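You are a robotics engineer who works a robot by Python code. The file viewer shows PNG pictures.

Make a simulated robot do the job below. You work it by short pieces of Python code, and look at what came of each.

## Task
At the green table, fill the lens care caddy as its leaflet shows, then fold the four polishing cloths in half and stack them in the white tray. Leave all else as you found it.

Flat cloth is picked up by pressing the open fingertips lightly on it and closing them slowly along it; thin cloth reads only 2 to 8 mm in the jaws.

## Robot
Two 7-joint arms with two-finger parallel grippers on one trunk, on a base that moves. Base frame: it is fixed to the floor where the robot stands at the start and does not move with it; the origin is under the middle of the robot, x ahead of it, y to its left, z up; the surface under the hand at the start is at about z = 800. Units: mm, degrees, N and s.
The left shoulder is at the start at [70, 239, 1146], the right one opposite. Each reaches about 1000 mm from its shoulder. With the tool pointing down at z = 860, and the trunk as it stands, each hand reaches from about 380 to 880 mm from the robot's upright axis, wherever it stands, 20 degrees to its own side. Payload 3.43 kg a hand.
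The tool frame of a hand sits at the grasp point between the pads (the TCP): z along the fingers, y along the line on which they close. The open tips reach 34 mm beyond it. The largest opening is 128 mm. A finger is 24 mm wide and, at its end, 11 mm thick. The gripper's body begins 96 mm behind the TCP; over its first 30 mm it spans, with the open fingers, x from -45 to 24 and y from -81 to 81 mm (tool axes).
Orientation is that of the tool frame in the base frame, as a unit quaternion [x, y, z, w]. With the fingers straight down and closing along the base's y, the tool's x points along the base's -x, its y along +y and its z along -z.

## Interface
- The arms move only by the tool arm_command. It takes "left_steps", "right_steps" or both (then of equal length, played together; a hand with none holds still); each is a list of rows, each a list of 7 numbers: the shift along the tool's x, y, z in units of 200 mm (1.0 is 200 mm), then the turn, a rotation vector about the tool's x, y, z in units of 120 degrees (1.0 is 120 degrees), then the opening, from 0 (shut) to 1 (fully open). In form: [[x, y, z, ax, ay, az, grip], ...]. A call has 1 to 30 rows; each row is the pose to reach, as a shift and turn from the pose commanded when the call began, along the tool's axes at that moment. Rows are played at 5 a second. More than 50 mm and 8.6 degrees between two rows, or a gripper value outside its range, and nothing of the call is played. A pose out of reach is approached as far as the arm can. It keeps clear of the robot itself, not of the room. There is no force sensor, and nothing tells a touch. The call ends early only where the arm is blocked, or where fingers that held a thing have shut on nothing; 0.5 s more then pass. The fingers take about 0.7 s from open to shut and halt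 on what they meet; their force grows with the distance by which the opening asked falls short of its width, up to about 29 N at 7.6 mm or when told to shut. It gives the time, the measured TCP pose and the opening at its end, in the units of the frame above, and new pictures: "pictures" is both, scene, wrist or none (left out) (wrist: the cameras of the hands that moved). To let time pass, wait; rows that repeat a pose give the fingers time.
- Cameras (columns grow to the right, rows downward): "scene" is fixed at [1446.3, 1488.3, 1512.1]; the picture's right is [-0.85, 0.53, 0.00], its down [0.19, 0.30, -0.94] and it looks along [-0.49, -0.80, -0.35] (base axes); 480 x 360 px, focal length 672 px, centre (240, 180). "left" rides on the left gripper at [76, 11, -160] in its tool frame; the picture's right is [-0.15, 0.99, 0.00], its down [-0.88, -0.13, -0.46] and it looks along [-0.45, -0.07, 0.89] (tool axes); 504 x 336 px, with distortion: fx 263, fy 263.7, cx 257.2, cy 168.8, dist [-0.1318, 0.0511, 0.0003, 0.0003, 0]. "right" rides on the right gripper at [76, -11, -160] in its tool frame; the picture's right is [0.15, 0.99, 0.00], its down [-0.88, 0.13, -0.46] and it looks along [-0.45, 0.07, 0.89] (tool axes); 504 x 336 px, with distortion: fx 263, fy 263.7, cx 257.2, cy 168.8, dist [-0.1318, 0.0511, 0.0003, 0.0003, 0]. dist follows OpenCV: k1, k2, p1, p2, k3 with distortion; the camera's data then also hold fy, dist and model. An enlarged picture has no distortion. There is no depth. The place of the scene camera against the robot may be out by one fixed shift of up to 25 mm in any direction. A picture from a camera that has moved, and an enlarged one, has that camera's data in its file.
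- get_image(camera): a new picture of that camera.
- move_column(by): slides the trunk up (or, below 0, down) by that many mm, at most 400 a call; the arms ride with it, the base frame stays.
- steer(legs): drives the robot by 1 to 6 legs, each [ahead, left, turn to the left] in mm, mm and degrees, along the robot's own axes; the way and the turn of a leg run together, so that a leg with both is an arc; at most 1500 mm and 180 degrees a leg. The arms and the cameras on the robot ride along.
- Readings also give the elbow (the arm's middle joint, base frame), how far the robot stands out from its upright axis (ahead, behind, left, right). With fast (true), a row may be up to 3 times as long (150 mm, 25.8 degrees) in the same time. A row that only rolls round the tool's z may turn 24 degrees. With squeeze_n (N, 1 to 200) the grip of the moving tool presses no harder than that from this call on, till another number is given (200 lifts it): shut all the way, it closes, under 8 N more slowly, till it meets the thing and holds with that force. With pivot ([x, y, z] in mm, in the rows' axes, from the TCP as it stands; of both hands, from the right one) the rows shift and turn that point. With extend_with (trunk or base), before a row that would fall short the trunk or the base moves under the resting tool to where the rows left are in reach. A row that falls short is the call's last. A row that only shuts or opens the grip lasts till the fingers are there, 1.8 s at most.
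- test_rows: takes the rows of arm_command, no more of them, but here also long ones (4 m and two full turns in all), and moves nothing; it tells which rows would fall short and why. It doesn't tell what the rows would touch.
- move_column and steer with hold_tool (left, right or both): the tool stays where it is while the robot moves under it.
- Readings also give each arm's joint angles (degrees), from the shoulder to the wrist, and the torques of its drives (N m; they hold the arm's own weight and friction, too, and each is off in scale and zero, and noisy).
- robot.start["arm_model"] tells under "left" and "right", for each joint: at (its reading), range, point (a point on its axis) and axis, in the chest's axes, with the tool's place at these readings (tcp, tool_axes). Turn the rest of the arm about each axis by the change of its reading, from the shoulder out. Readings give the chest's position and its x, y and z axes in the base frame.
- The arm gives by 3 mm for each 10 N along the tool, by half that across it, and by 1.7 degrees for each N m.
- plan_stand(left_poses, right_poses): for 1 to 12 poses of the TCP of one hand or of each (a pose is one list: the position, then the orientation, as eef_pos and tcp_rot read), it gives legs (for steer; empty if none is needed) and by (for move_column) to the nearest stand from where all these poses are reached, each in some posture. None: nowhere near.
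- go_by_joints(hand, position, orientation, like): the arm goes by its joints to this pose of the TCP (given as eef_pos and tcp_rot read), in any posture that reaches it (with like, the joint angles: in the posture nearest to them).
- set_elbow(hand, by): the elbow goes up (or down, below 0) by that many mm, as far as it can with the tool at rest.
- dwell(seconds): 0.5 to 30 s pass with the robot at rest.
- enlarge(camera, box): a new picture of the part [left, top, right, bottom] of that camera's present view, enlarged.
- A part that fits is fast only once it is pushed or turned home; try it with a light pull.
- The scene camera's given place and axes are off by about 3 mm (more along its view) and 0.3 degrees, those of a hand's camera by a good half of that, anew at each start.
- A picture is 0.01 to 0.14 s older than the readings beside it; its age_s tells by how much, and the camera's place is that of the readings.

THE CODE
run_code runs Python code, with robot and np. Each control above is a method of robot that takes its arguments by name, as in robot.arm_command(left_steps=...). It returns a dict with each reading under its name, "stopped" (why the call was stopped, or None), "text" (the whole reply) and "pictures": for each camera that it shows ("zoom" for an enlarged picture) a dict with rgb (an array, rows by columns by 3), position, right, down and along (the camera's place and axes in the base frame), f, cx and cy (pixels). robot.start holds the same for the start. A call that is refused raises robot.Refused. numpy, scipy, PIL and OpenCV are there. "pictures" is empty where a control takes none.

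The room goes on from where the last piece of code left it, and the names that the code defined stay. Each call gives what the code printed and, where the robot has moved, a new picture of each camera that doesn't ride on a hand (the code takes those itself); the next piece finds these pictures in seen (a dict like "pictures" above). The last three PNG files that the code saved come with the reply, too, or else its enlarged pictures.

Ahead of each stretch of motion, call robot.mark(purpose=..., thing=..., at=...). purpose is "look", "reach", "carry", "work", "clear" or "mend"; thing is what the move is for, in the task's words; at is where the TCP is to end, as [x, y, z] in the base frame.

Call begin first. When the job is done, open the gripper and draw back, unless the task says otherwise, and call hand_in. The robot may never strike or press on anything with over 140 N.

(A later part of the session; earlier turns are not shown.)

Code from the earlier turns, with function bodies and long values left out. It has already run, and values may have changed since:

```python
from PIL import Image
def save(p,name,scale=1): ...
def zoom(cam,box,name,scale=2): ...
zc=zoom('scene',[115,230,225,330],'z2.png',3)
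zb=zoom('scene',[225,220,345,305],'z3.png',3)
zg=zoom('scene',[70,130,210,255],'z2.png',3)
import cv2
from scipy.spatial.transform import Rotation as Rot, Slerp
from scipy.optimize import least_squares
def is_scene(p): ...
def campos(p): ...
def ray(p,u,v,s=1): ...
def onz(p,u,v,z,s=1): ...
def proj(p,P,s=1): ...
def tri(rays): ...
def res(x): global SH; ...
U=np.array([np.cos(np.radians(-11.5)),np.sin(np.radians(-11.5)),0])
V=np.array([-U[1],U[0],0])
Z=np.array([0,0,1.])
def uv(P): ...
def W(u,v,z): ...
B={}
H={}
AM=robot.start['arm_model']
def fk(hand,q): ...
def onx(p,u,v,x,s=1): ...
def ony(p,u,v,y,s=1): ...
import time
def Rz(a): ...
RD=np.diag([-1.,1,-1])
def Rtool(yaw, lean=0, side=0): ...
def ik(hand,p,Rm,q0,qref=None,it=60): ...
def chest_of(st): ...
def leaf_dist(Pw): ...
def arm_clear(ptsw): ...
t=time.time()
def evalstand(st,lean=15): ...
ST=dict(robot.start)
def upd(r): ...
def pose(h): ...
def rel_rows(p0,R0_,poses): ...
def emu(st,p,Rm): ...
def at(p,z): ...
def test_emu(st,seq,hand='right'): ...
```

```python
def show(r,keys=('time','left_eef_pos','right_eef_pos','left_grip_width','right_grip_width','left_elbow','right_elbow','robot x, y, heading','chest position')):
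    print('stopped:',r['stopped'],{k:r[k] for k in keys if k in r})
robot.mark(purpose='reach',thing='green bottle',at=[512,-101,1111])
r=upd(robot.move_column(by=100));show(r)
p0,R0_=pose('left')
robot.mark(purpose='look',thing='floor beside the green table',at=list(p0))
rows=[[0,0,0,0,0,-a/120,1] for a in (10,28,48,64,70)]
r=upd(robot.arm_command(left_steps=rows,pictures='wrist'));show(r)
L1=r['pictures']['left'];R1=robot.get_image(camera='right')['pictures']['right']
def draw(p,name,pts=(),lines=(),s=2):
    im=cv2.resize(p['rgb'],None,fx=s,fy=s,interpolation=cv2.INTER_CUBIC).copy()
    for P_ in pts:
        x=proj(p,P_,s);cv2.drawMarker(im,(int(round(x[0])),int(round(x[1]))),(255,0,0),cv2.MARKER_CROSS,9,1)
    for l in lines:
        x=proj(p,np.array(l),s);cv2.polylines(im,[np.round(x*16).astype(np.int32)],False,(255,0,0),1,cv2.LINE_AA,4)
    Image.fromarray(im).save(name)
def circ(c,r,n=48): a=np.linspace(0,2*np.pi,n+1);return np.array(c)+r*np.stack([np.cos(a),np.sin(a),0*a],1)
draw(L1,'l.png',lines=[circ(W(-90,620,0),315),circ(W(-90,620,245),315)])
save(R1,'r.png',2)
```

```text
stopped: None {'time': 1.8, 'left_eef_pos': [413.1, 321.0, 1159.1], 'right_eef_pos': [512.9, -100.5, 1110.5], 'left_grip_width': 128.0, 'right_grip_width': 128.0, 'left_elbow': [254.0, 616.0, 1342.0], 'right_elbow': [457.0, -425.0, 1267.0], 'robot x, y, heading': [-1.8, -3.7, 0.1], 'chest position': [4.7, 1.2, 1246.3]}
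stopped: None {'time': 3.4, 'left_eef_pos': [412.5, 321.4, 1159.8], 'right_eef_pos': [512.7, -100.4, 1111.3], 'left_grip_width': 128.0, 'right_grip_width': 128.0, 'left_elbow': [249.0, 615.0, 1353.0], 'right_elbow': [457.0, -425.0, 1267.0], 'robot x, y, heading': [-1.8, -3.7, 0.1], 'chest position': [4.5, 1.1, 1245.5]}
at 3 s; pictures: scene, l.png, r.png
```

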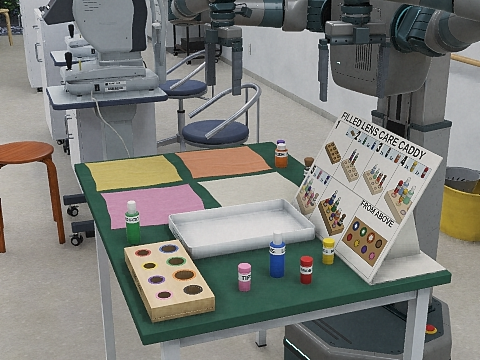

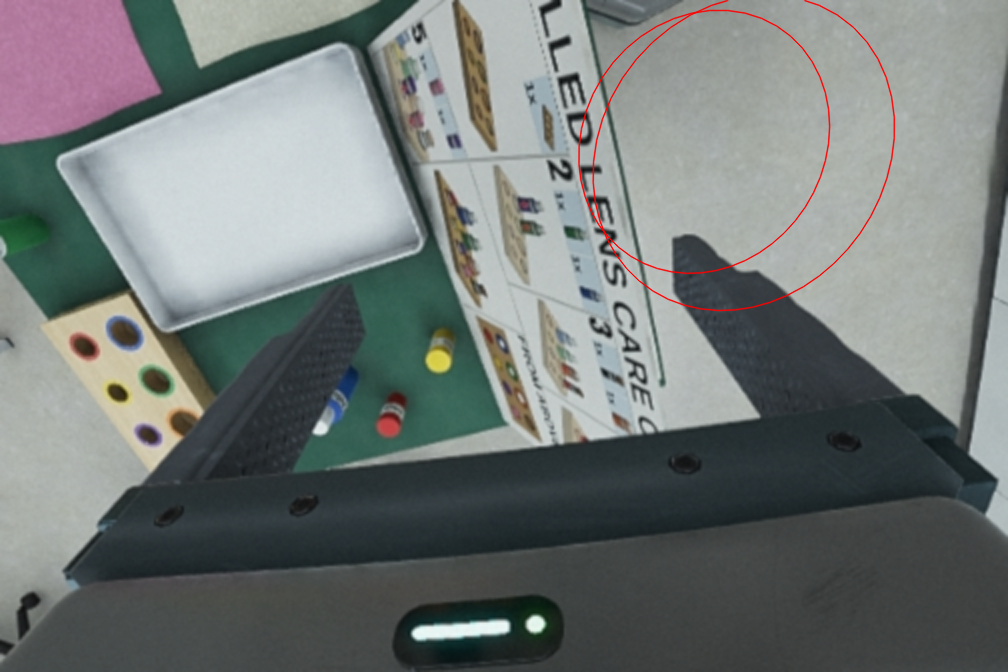

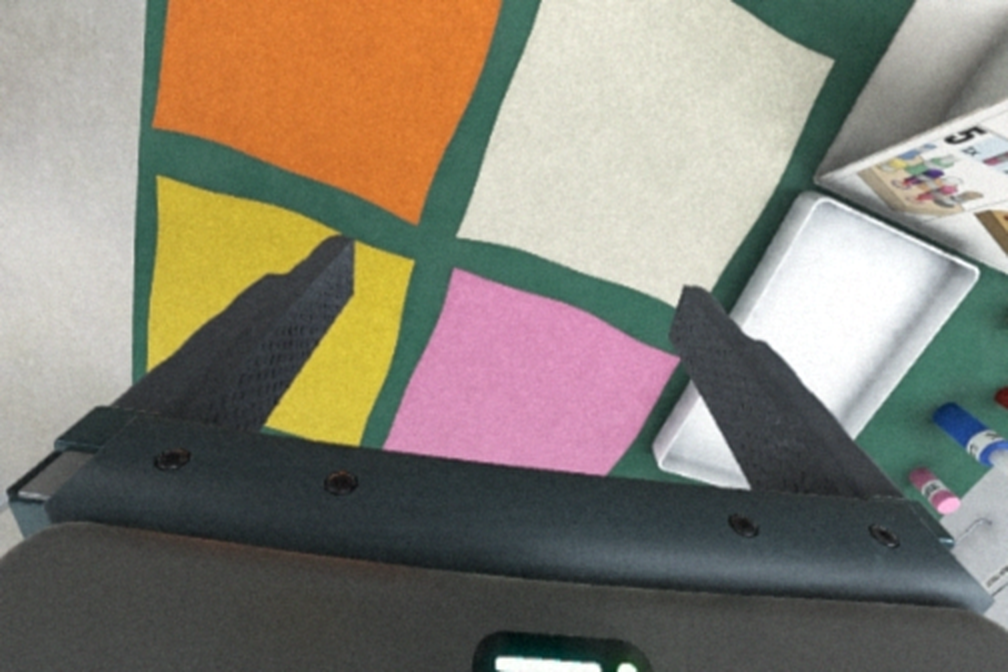

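```python
def leg_to(u,v,h):
    x,y,th=ST['robot x, y, heading'];d=Rz(-th)@(W(u,v,0)-np.array([x,y,0]));dth=(h-11.5)-th;t=np.radians(dth)
    M=np.eye(2) if abs(t)<1e-4 else np.array([[np.sin(t),-(1-np.cos(t))],[1-np.cos(t),np.sin(t)]])/t
    a=np.linalg.solve(M,d[:2]);return [float(a[0]),float(a[1]),float(dth)]
def stand():
    x,y,th=ST['robot x, y, heading'];a=uv([x,y,0]);return np.array([a[0],a[1],th+11.5,ST['chest position'][2]-1146])
robot.mark(purpose='reach',thing='green bottle',at=list(W(404,789,1111)))
lg=leg_to(-70,380,30);print(lg)
r=upd(robot.steer(legs=[lg]));show(r);print(stand())
R2=robot.get_image(camera='right')['pictures']['right'];L2=robot.get_image(camera='left')['pictures']['left']
draw(R2,'r.png',pts=[at(B[k],h) for k,h in (('blue',902.4),('red',854.7),('yellow',854.7),('pink',854.7),('green',902.4))]+list(H.values()))
save(L2,'l.png',2)
```

```text
[72.18692019518258, 385.1044379496305, 18.4]
stopped: None {'time': 6.3, 'left_eef_pos': [289.6, 827.9, 1159.5], 'right_eef_pos': [521.9, 462.5, 1111.4], 'left_grip_width': 128.0, 'right_grip_width': 128.0, 'left_elbow': [40.0, 1051.0, 1353.0], 'right_elbow': [576.0, 137.0, 1267.0], 'robot x, y, heading': [5.4, 386.2, 19.0], 'chest position': [8.4, 392.3, 1245.5]}
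[-71.7  379.52  30.5   99.5 ]
at 6 s; pictures: scene, r.png, l.png
```

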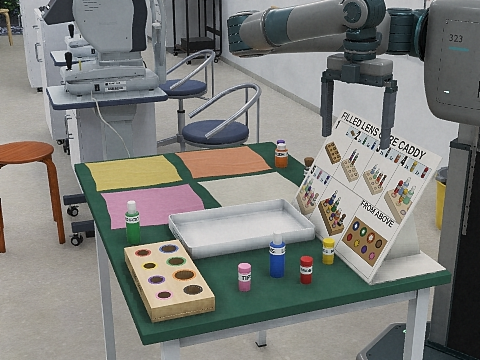

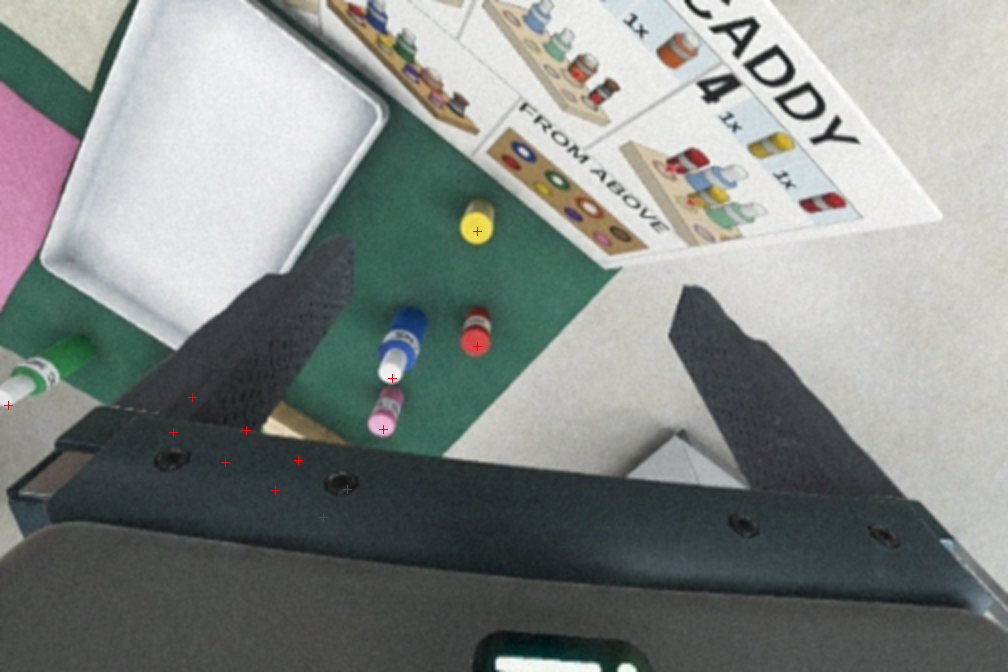

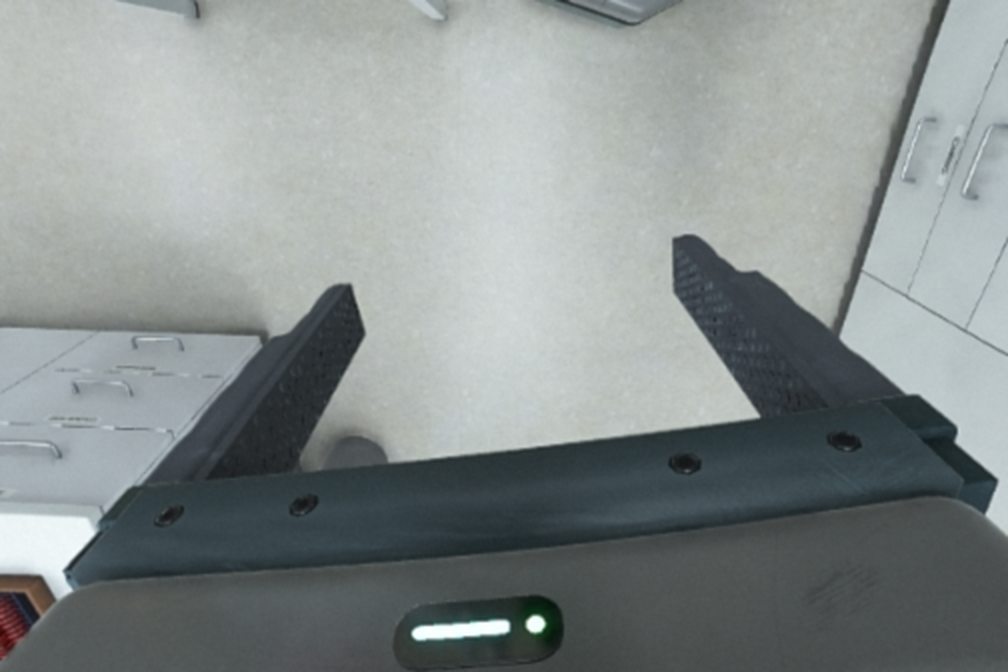

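```python
zR2=zoom('right',[150,80,330,230],'z1.png',2)
lg=leg_to(-90,620,30.5);print(lg)
r=upd(robot.steer(legs=[lg]));show(r);print(stand())
R3=robot.get_image(camera='right')['pictures']['right']
draw(R3,'r.png',pts=[at(B[k],h) for k,h in (('blue',902.4),('red',854.7),('yellow',854.7),('pink',854.7),('green',902.4))]+list(H.values()))
zS=zoom('scene',[300,20,480,160],'z2.png',3)
print(ST['right_joint angles'])
```

```text
[106.28693903630906, 216.48732627782186, 0.0]
stopped: None {'time': 8.9, 'left_eef_pos': [322.5, 1064.2, 1160.4], 'right_eef_pos': [554.3, 698.3, 1111.6], 'left_grip_width': 128.0, 'right_grip_width': 128.0, 'left_elbow': [73.0, 1290.0, 1353.0], 'right_elbow': [607.0, 374.0, 1267.0], 'robot x, y, heading': [35.5, 626.2, 19.0], 'chest position': [40.6, 629.3, 1245.5]}
[-90.06 620.71  30.5   99.5 ]
[91.9, 29.8, -75.3, 115.3, -81.8, 103.5, -93.3]
at 9 s; pictures: scene, z1.png, r.png, z2.png
```

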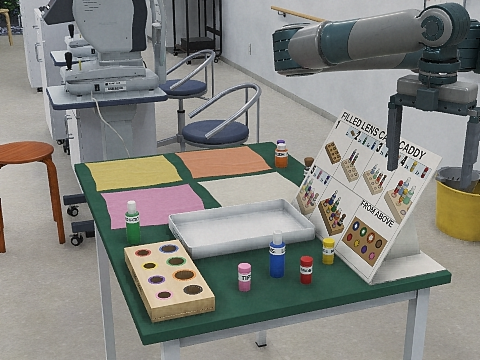

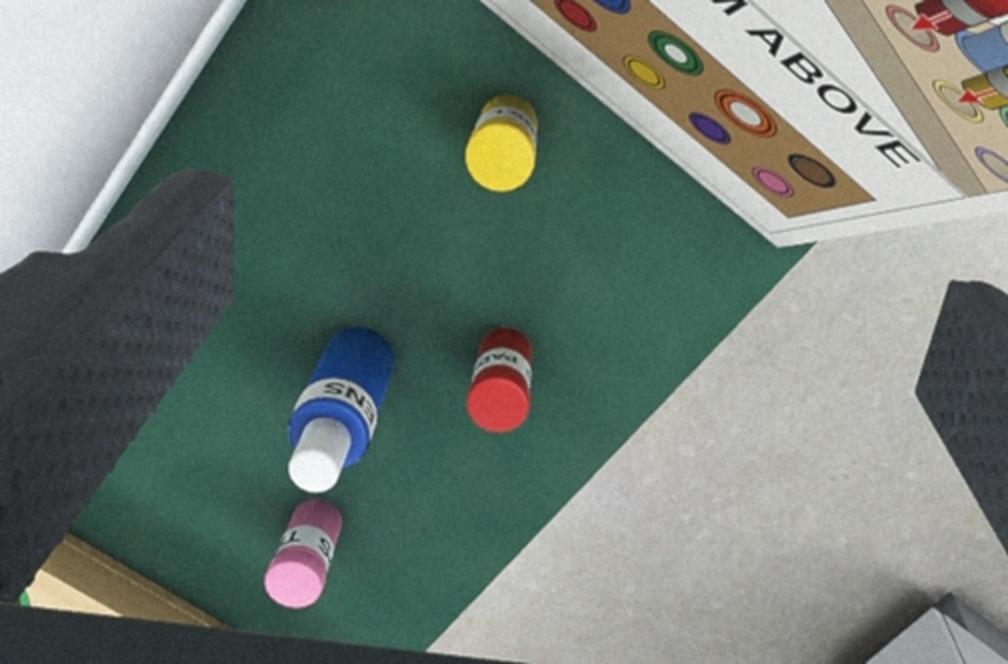

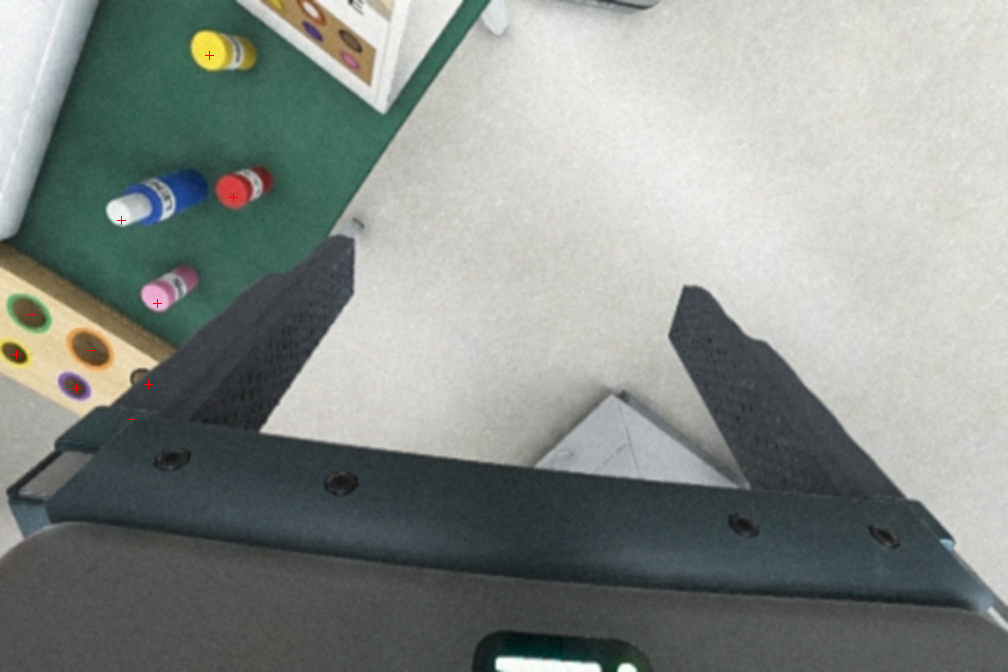

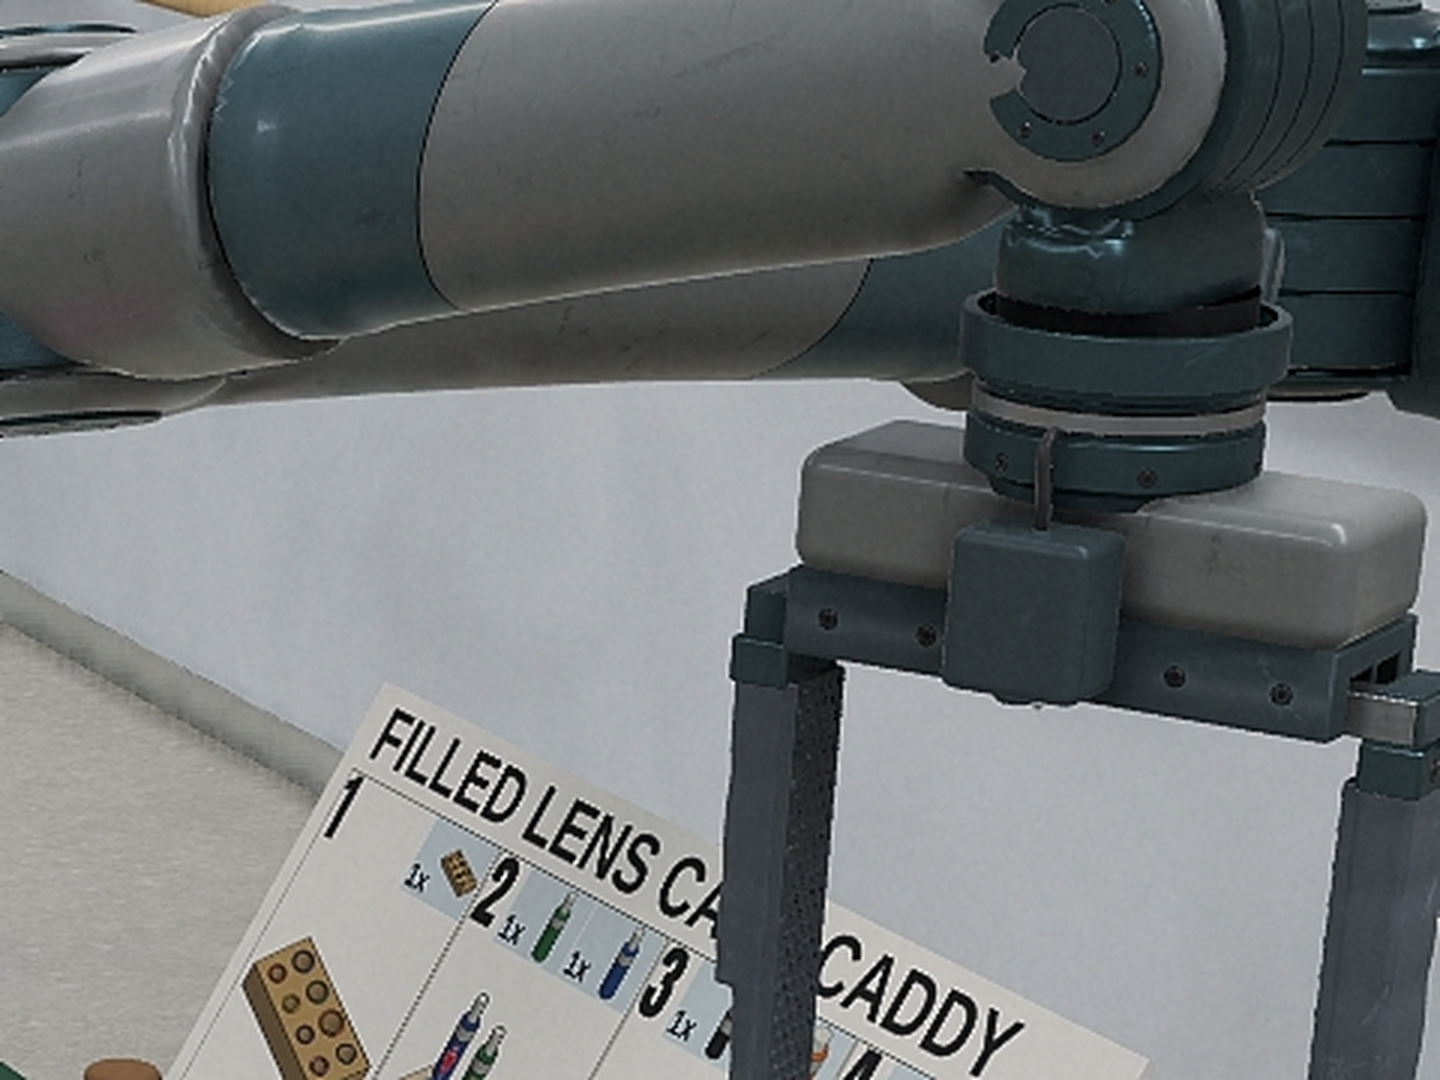

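```python
GRIP={'left':128.,'right':128.}
def dense(start,wps,blend=40):
    # wps: list of (pos,R,grip[,blend]); returns dense samples with rounded corners
    W_=[start]+[w[:3] for w in wps];bl=[0]+[(w[3] if len(w)>3 else blend) for w in wps];bl[-1]=0
    P_=np.array([w[0] for w in W_],float);Rs=Rot.from_matrix(np.array([w[1] for w in W_]));G=np.array([w[2] for w in W_],float)
    n=len(W_);seg=np.array([max(np.linalg.norm(P_[i+1]-P_[i]),np.degrees((Rs[i].inv()*Rs[i+1]).magnitude())*5.8,0.5) for i in range(n-1)])
    S=np.r_[0,np.cumsum(seg)];sl=Slerp(S,Rs)
    def lin(s): return np.array([np.interp(s,S,P_[:,k]) for k in range(3)]),sl(np.clip(s,0,S[-1])),np.interp(s,S,G)
    def f(s):
        for i in range(1,n-1):
            b=min(bl[i],seg[i-1]*(0.5 if i>1 else 0.9),seg[i]*(0.5 if i<n-2 else 0.9))
            if b>0 and abs(s-S[i])<b:
                t=(s-S[i]+b)/(2*b);a=lin(S[i]-b);m=lin(S[i]);c=lin(S[i]+b)
                w0,w1,w2=(1-t)**2,2*t*(1-t),t*t
                rv=w0*(m[1].inv()*a[1]).as_rotvec()+w2*(m[1].inv()*c[1]).as_rotvec()
                return w0*a[0]+w1*m[0]+w2*c[0],(m[1]*Rot.from_rotvec(rv)).as_matrix(),w0*a[2]+w1*m[2]+w2*c[2]
        a=lin(s);return a[0],a[1].as_matrix(),a[2]
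    return f,S[-1]
def profile(L,vmax=44,acc=14,dec=12,v0=0,v1=0):
    n=1
    while True:
        k=np.arange(n);v=np.minimum(vmax,np.minimum(v0+acc*(k+1),v1+dec*(n-k)))
        if v.sum()>=L:break
        n+=1
    return np.cumsum(v)/v.sum()*L
def plan(h,wps,blend=40,start=None,**kw):
    p0,R0_=pose(h) if start is None else start
    f,L=dense((p0,R0_,GRIP[h]),wps,blend)
    return [f(s) for s in profile(L,**kw)]
def play(h,ps,test=True,start=None,**kw):
    r=None
    for i in range(0,len(ps),30):
        p0,R0_=pose(h) if (start is None or i>0) else start
        rows=rel_rows(p0,R0_,ps[i:i+30])
        if test:
            t=robot.test_rows(**{h+'_steps':rows})['text']
            if 'every row' not in t: raise RuntimeError(t)
        r=upd(robot.arm_command(**{h+'_steps':rows},**kw));GRIP[h]=ps[min(i+29,len(ps)-1)][2]
        if r['stopped']: print('STOPPED',r['stopped']);break
    p,Rm=pose(h)
    print(h,'t',ST['time'],'rows',len(ps),'uv',uv(p),'err',p-ps[-1][0],'rot err',np.degrees(Rot.from_matrix(Rm@ps[-1][1].T).as_rotvec()),'grip',ST[h+'_grip_width'],'elbow',uv(ST[h+'_elbow']).round(),'q',np.round(ST[h+'_joint angles']),'chest z',ST['chest position'][2])
    return r
def go(h,wps,blend=40,vmax=44,acc=14,dec=12,v0=0,v1=0,**kw):
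    return play(h,plan(h,wps,blend,vmax=vmax,acc=acc,dec=dec,v0=v0,v1=v1),**kw)
def pic(cam): return robot.get_image(camera=cam)['pictures'][cam]
robot.mark(purpose='reach',thing='green bottle',at=list(at(B['green'],890)))
r=go('right',[(W(790,500,1010),Rtool(-5,15),100)])
R4=pic('right');draw(R4,'r.png',pts=[at(B[k],h) for k,h in (('green',902.4),)]+list(H.values()))
zR4=zoom('right',[160,10,400,170],'z1.png',2)
```

```text
right t 12.9 rows 14 uv [ 789.76  499.07 1010.4 ] err [-0.42 -0.86  0.4 ] rot err [-0.27 -0.06 -0.01] grip 98.9 elbow [ 481.  268. 1227.] q [  85.   60.  -82.   79. -106.   84. -125.] chest z 1245.0
at 13 s; pictures: scene, r.png, z1.png
```

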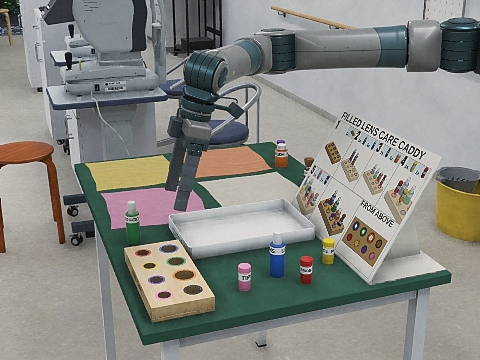

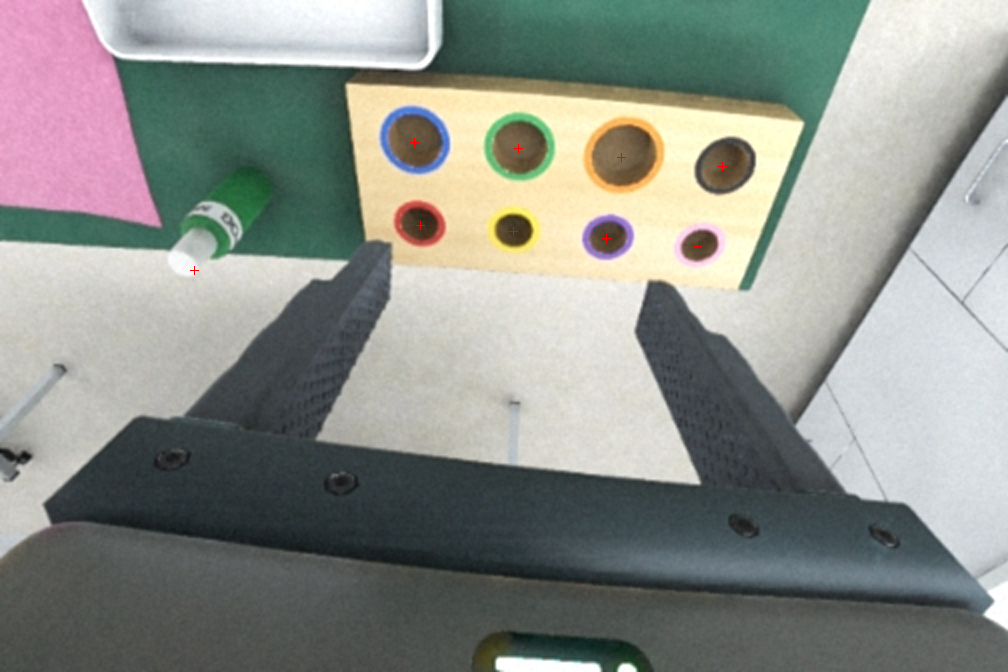

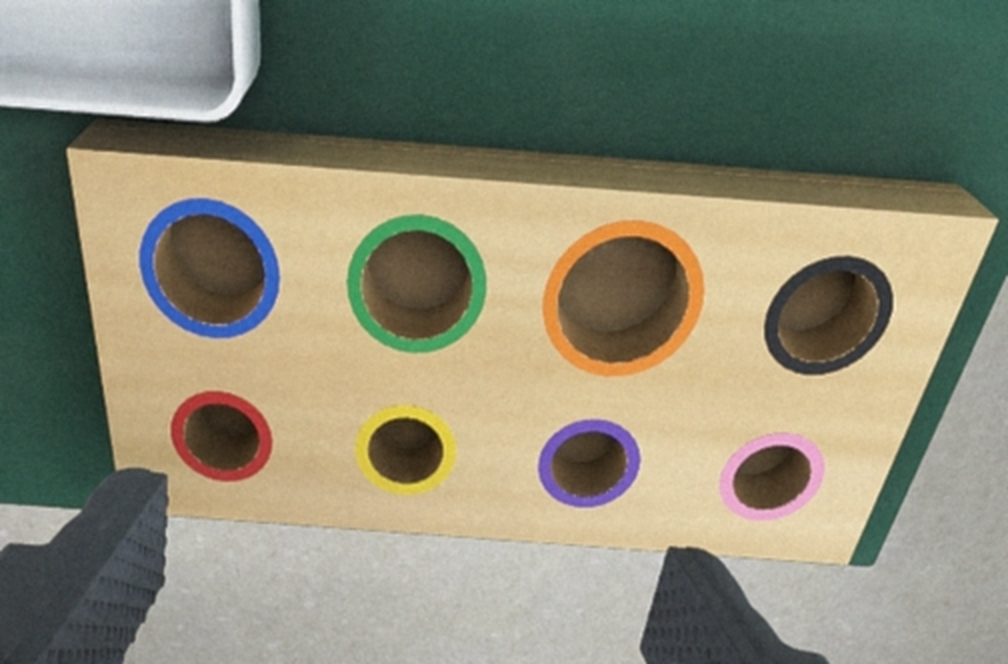

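```python
from scipy.ndimage import map_coordinates, gaussian_filter
def edge_pts(p,P3,Pout,rng=3.,sig=0.7):
    im=gaussian_filter(p['rgb'].astype(float),(sig,sig,0))
    x=np.atleast_2d(proj(p,P3));n=np.atleast_2d(Pout)
    ts=np.arange(-rng,rng+.01,.25);out=[];wt=[]
    for xi,ni in zip(x,n):
        c=xi[None]+ts[:,None]*ni[None]
        off=0 if 'dist' in p else 0.5
        if c[:,0].min()<1 or c[:,1].min()<1 or c[:,0].max()>im.shape[1]-2 or c[:,1].max()>im.shape[0]-2: out.append(xi);wt.append(0);continue
        v=np.stack([map_coordinates(im[...,k],[c[:,1]-OFF,c[:,0]-OFF],order=1) for k in range(3)],1)
        g=np.linalg.norm(np.gradient(v,axis=0),axis=1)*4;i=int(np.argmax(g))
        m=(g>0.7*g[i])&(np.abs(ts-ts[i])<=1.5);t=(ts[m]*g[m]).sum()/g[m].sum()
        out.append(xi+t*ni);wt.append(1. if g[i]>5 and 0<i<len(ts)-1 else 0.)
    return np.array(out),np.array(wt)
OFF=0.5
def cnorm(p,C):
    x=proj(p,C);t=np.roll(x,-1,0)-np.roll(x,1,0);n=np.stack([t[:,1],-t[:,0]],1);return n/np.linalg.norm(n,axis=1)[:,None]
def fit_circle(p,c,r,rngs=(4,2.5,2),fixr=False):
    c=np.array(c,float)
    for rng in rngs:
        C=circ(c,r,48)[:-1];n=cnorm(p,C);e,w=edge_pts(p,C,n,rng)
        f=lambda x:((proj(p,circ([x[0],x[1],c[2]],r if fixr else x[2],48)[:-1])-e)*n).sum(1)*w
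        s=least_squares(f,[c[0],c[1],r],loss='soft_l1',f_scale=0.3);c[:2]=s.x[:2];r=r if fixr else s.x[2]
    return c,r,float(np.median(np.abs(s.fun)))
RO=dict(red=18,yellow=18,purple=18,pink=18,blue=22,green=22,orange=25,brush=19.5)
Hs={};Hh={}
for k in H:
    a=fit_circle(zc,H[k],RO[k],(2.5,2,1.5));b=fit_circle(zR4,H[k],RO[k],(2.5,2,1.5));Hs[k]=a[0];Hh[k]=b[0]
    X,e=tri([ray(zc,*proj(zc,a[0])),ray(zR4,*proj(zR4,b[0]))])
    print(k,'scene',uv(a[0])[:2],round(a[1],2),'hand',uv(b[0])[:2],round(b[1],2),'tri',uv(X),e, 'inner',round(fit_circle(zR4,b[0],b[1]-4.5,(2,1.5))[1],2))
T={}
for k,s,h2,h3 in [('pink',(236,578),(295,581),(154,297)),('blue',(633,172),(314,468),(119,212)),('red',(980,494),(498,404),(232,191)),('yellow',(1247,274),(500,161),(208,50))]:
    X,e=tri([ray(zb,*s,3),ray(zR2,*h2,2),ray(R3,*h3,2)]);T[k]=X;print(k,uv(X),e,uv(B[k]), uv(tri([ray(zR2,*h2,2),ray(R3,*h3,2)])[0]))
X,e=tri([ray(zg,648,624,3),ray(R4,183,261,2)]);print('green',uv(X),e,uv(B['green']))
zg2=zoom('scene',[105,192,175,252],'z2.png',3)
zR4g=zoom('right',[60,70,180,150],'z1.png',2)
```

```text
red scene [859.18 431.38] 17.81 hand [858.67 431.16] 17.73 tri [858.94 431.03 831.28] [0.1, 0.1] inner 12.99
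blue scene [800.78 431.42] 21.8 hand [800.11 431.52] 21.75 tri [800.45 431.33 831.34] [0.3, 0.3] inner 17.11
yellow scene [859.43 495.43] 17.89 hand [859.13 495.76] 17.7 tri [859.27 495.68 831.57] [0.2, 0.2] inner 13.12
green scene [801.04 495.5 ] 21.81 hand [800.53 496.17] 21.77 tri [800.81 496.03 831.66] [0.3, 0.3] inner 17.12
purple scene [859.7  559.53] 17.82 hand [859.51 560.43] 17.74 tri [859.58 560.28 831.83] [0.2, 0.2] inner 13.08
orange scene [801.34 559.62] 24.92 hand [800.96 560.82] 24.84 tri [801.18 560.6  831.92] [0.4, 0.4] inner 20.16
pink scene [860.06 623.6 ] 17.84 hand [859.99 625.09] 17.83 tri [859.98 624.78 832.08] [0.3, 0.3] inner 13.13
brush scene [801.54 623.61] 19.28 hand [801.42 625.46] 19.21 tri [801.51 625.04 832.24] [0.4, 0.4] inner 15.12
pink [683.13 600.75 852.15] [0.6, 1.3, 1.1] [685.35 604.93 800.  ] [680.05 601.03 855.77]
blue [595.98 567.89 899.86] [0.7, 0.7, 0.5] [598.43 572.42 800.  ] [594.67 568.29 901.37]
red [550.86 618.31 852.83] [0.5, 0.5, 0.7] [552.79 621.79 800.  ] [550.1  618.46 853.96]
yellow [467.23 556.61 853.73] [0.4, 1.0, 1.2] [468.2  558.53 800.  ] [466.43 556.99 856.26]
green [852.7  297.7  898.78] [0.6, 0.6] [855.48 305.95 800.  ]
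at 13 s; pictures: z2.png, z1.png
```

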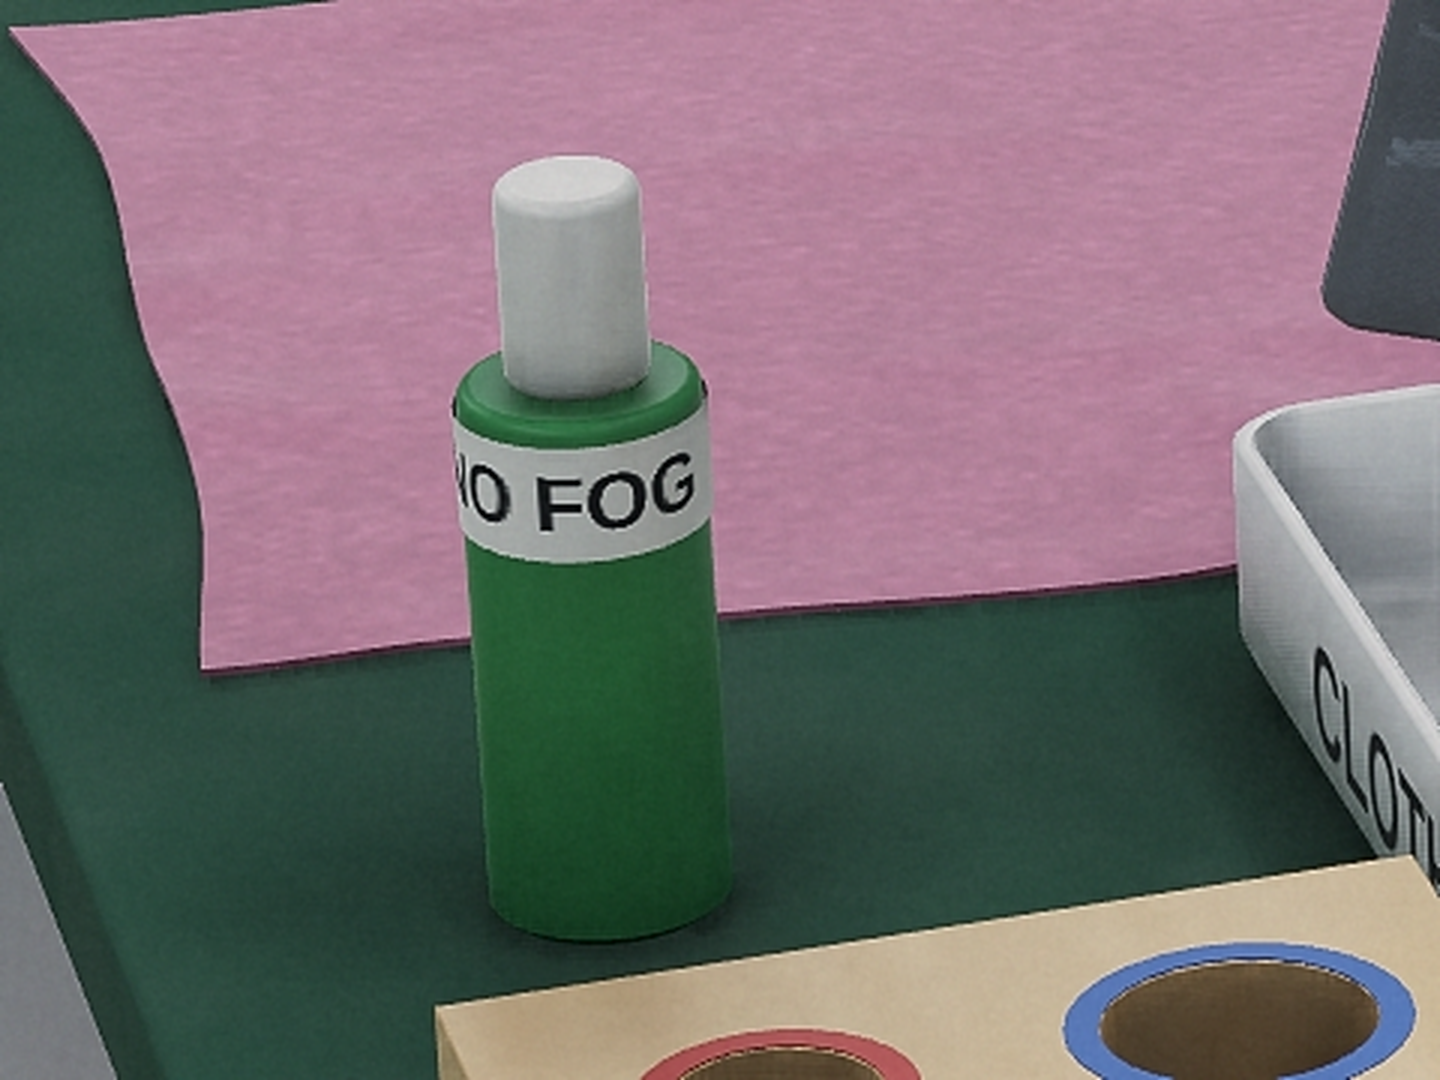

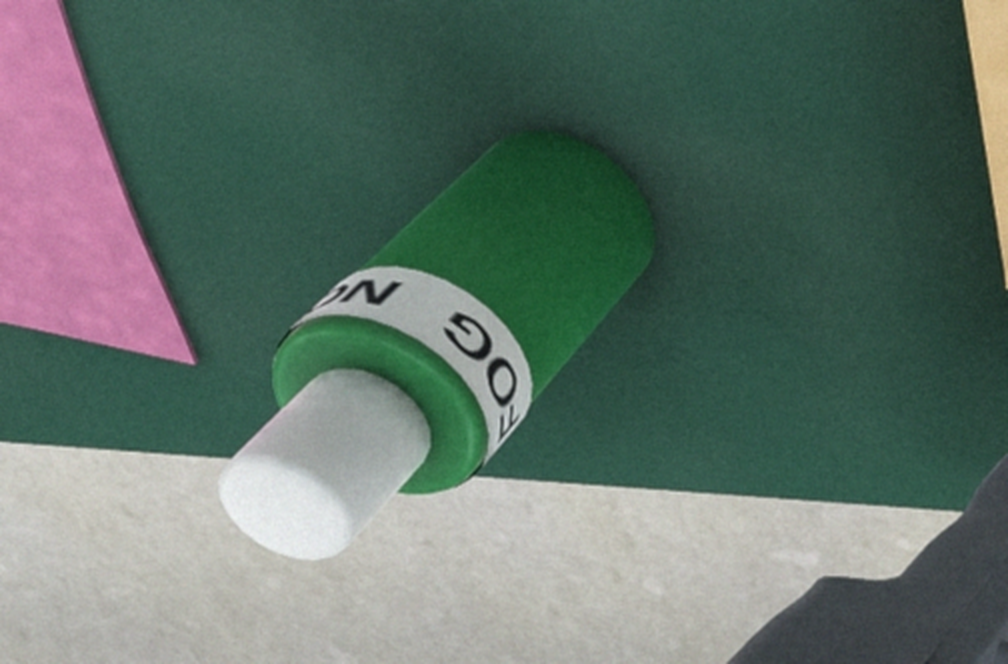

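```python
def sil(p,c,ax,r,hs):
    o=campos(p);out=[]
    for sg in (1,-1):
        C=c+np.outer(hs,ax);d=o-C;d=d-np.outer(d@ax,ax);D=np.linalg.norm(d,axis=1)[:,None];d=d/D;n=np.cross(ax,d)*sg
        out.append(C+r*(d*(r/D)+n*np.sqrt(1-(r/D)**2)))
    return out
def fit_cyl(views,c,segs,ax=Z,tilt=False,free_r=True,rngs=(2.5,1.5,1.0),name=None,verbose=True):
    # views: list of pictures; segs: list of (r,h0,h1) or per-view lists; c: point of axis at h=0 ; rngs in mm
    c=np.array(c,float);x=np.array([c[0],c[1],ax[0]/ax[2],ax[1]/ax[2],0.]);x0=x.copy()
    if not isinstance(segs[0],list): segs=[segs]*len(views)
    def geo(x,p,sg):
        a=np.array([x[2],x[3],1.]);a/=np.linalg.norm(a);cc=np.array([x[0],x[1],c[2]])
        return [s for r,h0,h1 in sg for s in sil(p,cc,a,r+x[4],np.linspace(h0,h1,max(4,int((h1-h0)/1.2))))]
    for rng in rngs:
        obs=[]
        for p,sg in zip(views,segs):
            sc=p['f']/((c-campos(p))@p['along']);o=[]
            for S_ in geo(x,p,sg):
                xx=proj(p,S_);t=xx[-1]-xx[0];n=np.array([t[1],-t[0]])/np.linalg.norm(t);n=np.tile(n,(len(xx),1))
                e,w=edge_pts(p,S_,n,max(rng*sc,1.5));o.append((e,n,w/sc))
            obs.append(o)
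        def f(x):
            res=[((proj(p,S_)-e)*n).sum(1)*w for p,sg,o in zip(views,segs,obs) for S_,(e,n,w) in zip(geo(x,p,sg),o)]
            return np.concatenate(res+[(x[2:4]-x0[2:4])*(1 if tilt else 1e4),[x[4]*(0.3 if free_r else 1e3)],(x[:2]-x0[:2])*0.02])
        s=least_squares(f,x,loss='soft_l1',f_scale=0.15);x=s.x
    a=np.array([x[2],x[3],1.]);a/=np.linalg.norm(a);cc=np.array([x[0],x[1],c[2]])
    if verbose: print('fit uv',uv(cc),'tilt u,v deg',np.degrees(uv(a)[:2]),'dr',round(x[4],2),'res',round(float(np.median(np.abs(s.fun))),2))
    if name:
        ims=[]
        for p,sg in zip(views,segs):
            draw(p,'tmp.png',lines=geo(x,p,sg)+[circ(cc,sg[0][0]+x[4])],s=2);ims.append(np.array(Image.open('tmp.png')))
        hh=max(i.shape[0] for i in ims);Image.fromarray(np.hstack([np.pad(i,((0,hh-i.shape[0]),(0,0),(0,0))) for i in ims])).save(name)
    return cc,a
def zoom_at(cam,c,half,name=None,scale=2):
    p=pic(cam);x=proj(p,c);sc=p['f']/((np.array(c)-campos(p))@p['along']);hh=max(half*sc,29);Hh_,Ww=p['rgb'].shape[:2];hw=hh*Ww/Hh_
    hh=min(hh,Hh_/2);hw=min(hw,Ww/2)
    cx=np.clip(x[0],hw,Ww-hw);cy=np.clip(x[1],hh,Hh_-hh)
    z=robot.enlarge(camera=cam,box=[int(cx-hw),int(cy-hh),int(cx+hw),int(cy+hh)])['pictures']['zoom']
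    if name: save(z,name,scale)
    return z
SPRAY=[(16,8,52),(9,82,96)]
cg,_=fit_cyl([zg2,zR4g],W(852.9,298.5,800),SPRAY,name='z1.png')
cb,_=fit_cyl([zb,zR2],W(596,568,800),SPRAY,name='z2.png')
VIAL=[(12,4,20)]
for k in ('pink','red','yellow'):
    T[k],_=fit_cyl([zb,zR2],at(T[k],800),[(12,4,20),(12.9,44,51)],name='z3.png')
```

```text
fit uv [853.6  297.15 800.  ] tilt u,v deg [ 0. -0.] dr 0.26 res 0.15
fit uv [597.04 568.96 800.  ] tilt u,v deg [0. 0.] dr 0.2 res 0.21
fit uv [684.41 602.18 800.  ] tilt u,v deg [0. 0.] dr 0.19 res 0.11
fit uv [551.83 619.3  800.  ] tilt u,v deg [0. 0.] dr -0.03 res 0.09
fit uv [467.52 556.86 800.  ] tilt u,v deg [0. 0.] dr 0.23 res 0.11
at 13 s; pictures: z2.png, tmp.png, z3.png
```

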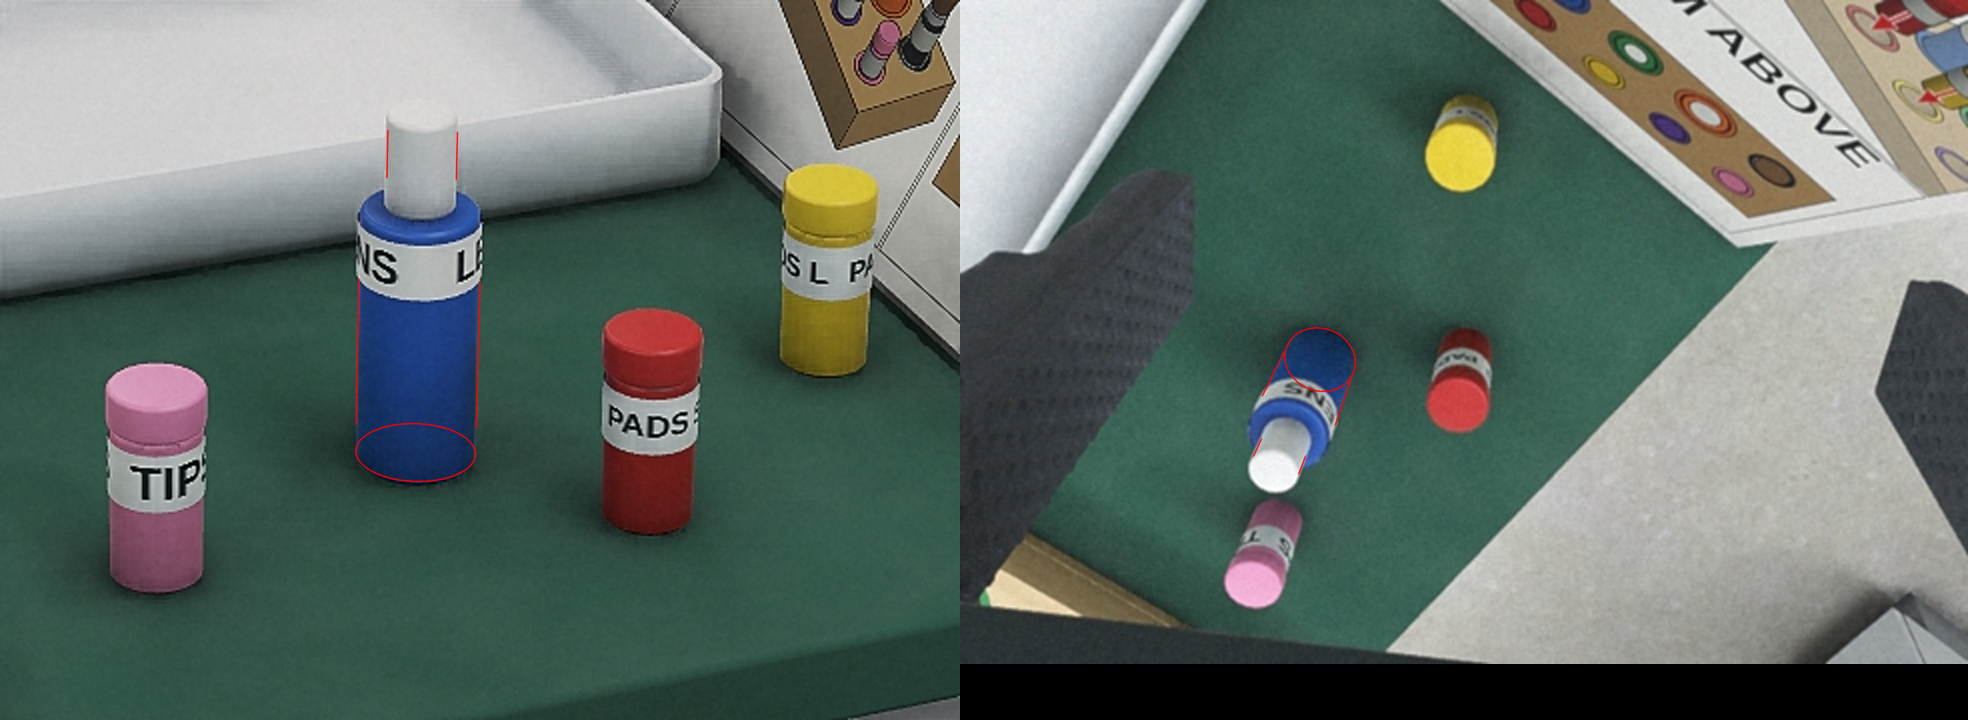

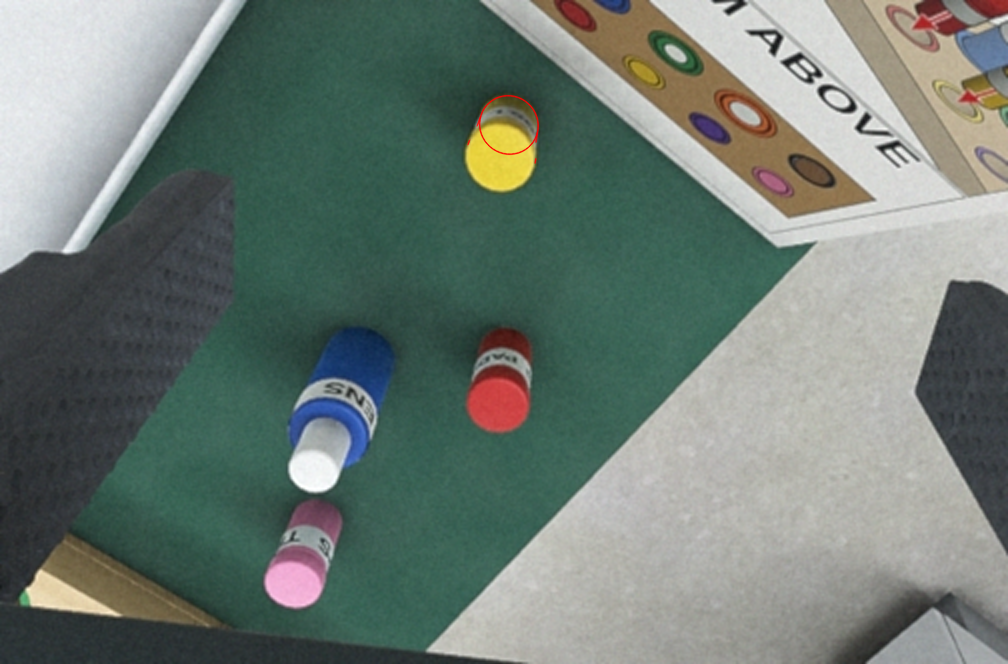

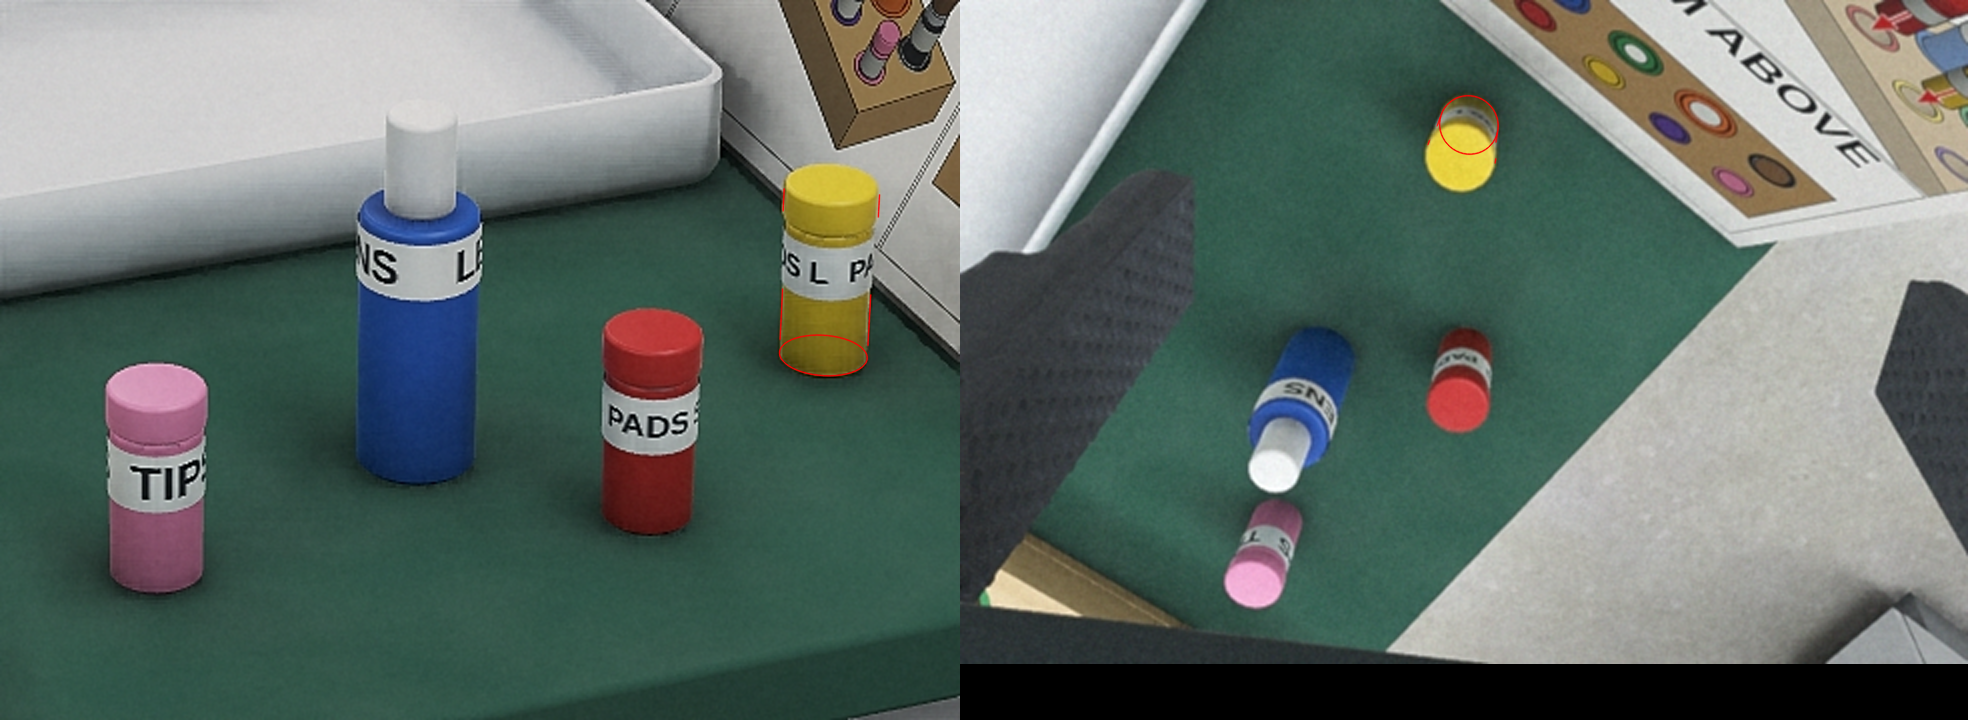

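```python
import os
def draw(p,name,pts=(),lines=(),s=2):
    im=cv2.resize(p['rgb'],None,fx=s,fy=s,interpolation=cv2.INTER_CUBIC).copy()
    for P_ in pts:
        x=proj(p,P_,s)-.5;cv2.drawMarker(im,(int(round(x[0])),int(round(x[1]))),(255,0,0),cv2.MARKER_CROSS,9,1)
    for l in lines:
        x=proj(p,np.array(l),s)-.5;cv2.polylines(im,[np.round(x*16).astype(np.int32)],False,(255,0,0),1,cv2.LINE_AA,4)
    Image.fromarray(im).save('/tmp/tmp.png' if name=='tmp.png' else name,format='PNG') if name!='tmp.png' else None
    global LASTIM;LASTIM=im
    return im
import inspect
def side(ims,name):
    hh=max(i.shape[0] for i in ims);Image.fromarray(np.hstack([np.pad(i,((0,hh-i.shape[0]),(0,0),(0,0))) for i in ims])).save(name)
_fit=fit_cyl
def fit_cyl2(views,c,segs,name=None,extra=(),**kw):
    cc,a=_fit(views,c,segs,name=None,**kw)
    if name:
        sgs=segs if isinstance(segs[0],list) else [segs]*len(views)
        side([draw(p,'tmp.png',lines=[s for r,h0,h1 in sg for s in sil(p,cc,a,r,np.linspace(h0,h1,5))]+[circ(cc,sg[0][0])]+list(extra)) for p,sg in zip(views,sgs)],name)
    return cc,a
def tcp_for(c,zg,Rm,d=22): return at(c,zg)-Rm[:,2]*d
Rg=Rtool(-10,15);pg=tcp_for(cg,864,Rg)
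robot.mark(purpose='reach',thing='green bottle',at=list(pg))
r=go('right',[(pg+[0,0,85],Rg,62),(pg,Rg,62)],blend=45)
v1=zoom_at('right',at(cg,860),70);v2=zoom_at('scene',at(cg,855),70)
c2,a2=fit_cyl2([v1,v2],cg,[[(16,8,52),(9,82,96)],[(16,8,40)]],name='z1.png')
p,Rm=pose('right');print('grip point in tool',Rm.T@(at(c2,864)-p))
save(pic('right'),'r.png',2)
```

```text
right t 15.3 rows 10 uv [847.88 299.15 883.9 ] err [ 0.09  1.01 -1.35] rot err [ 0.25 -0.02  0.14] grip 63.0 elbow [ 461.  238. 1184.] q [  73.   64.  -84.   52.  -98.   65. -150.] chest z 1244.9
fit uv [853.96 297.21 800.  ] tilt u,v deg [-0. -0.] dr -0.65 res 0.0
grip point in tool [-0.98 -0.95 20.85]
at 15 s; pictures: scene, z1.png, r.png
```

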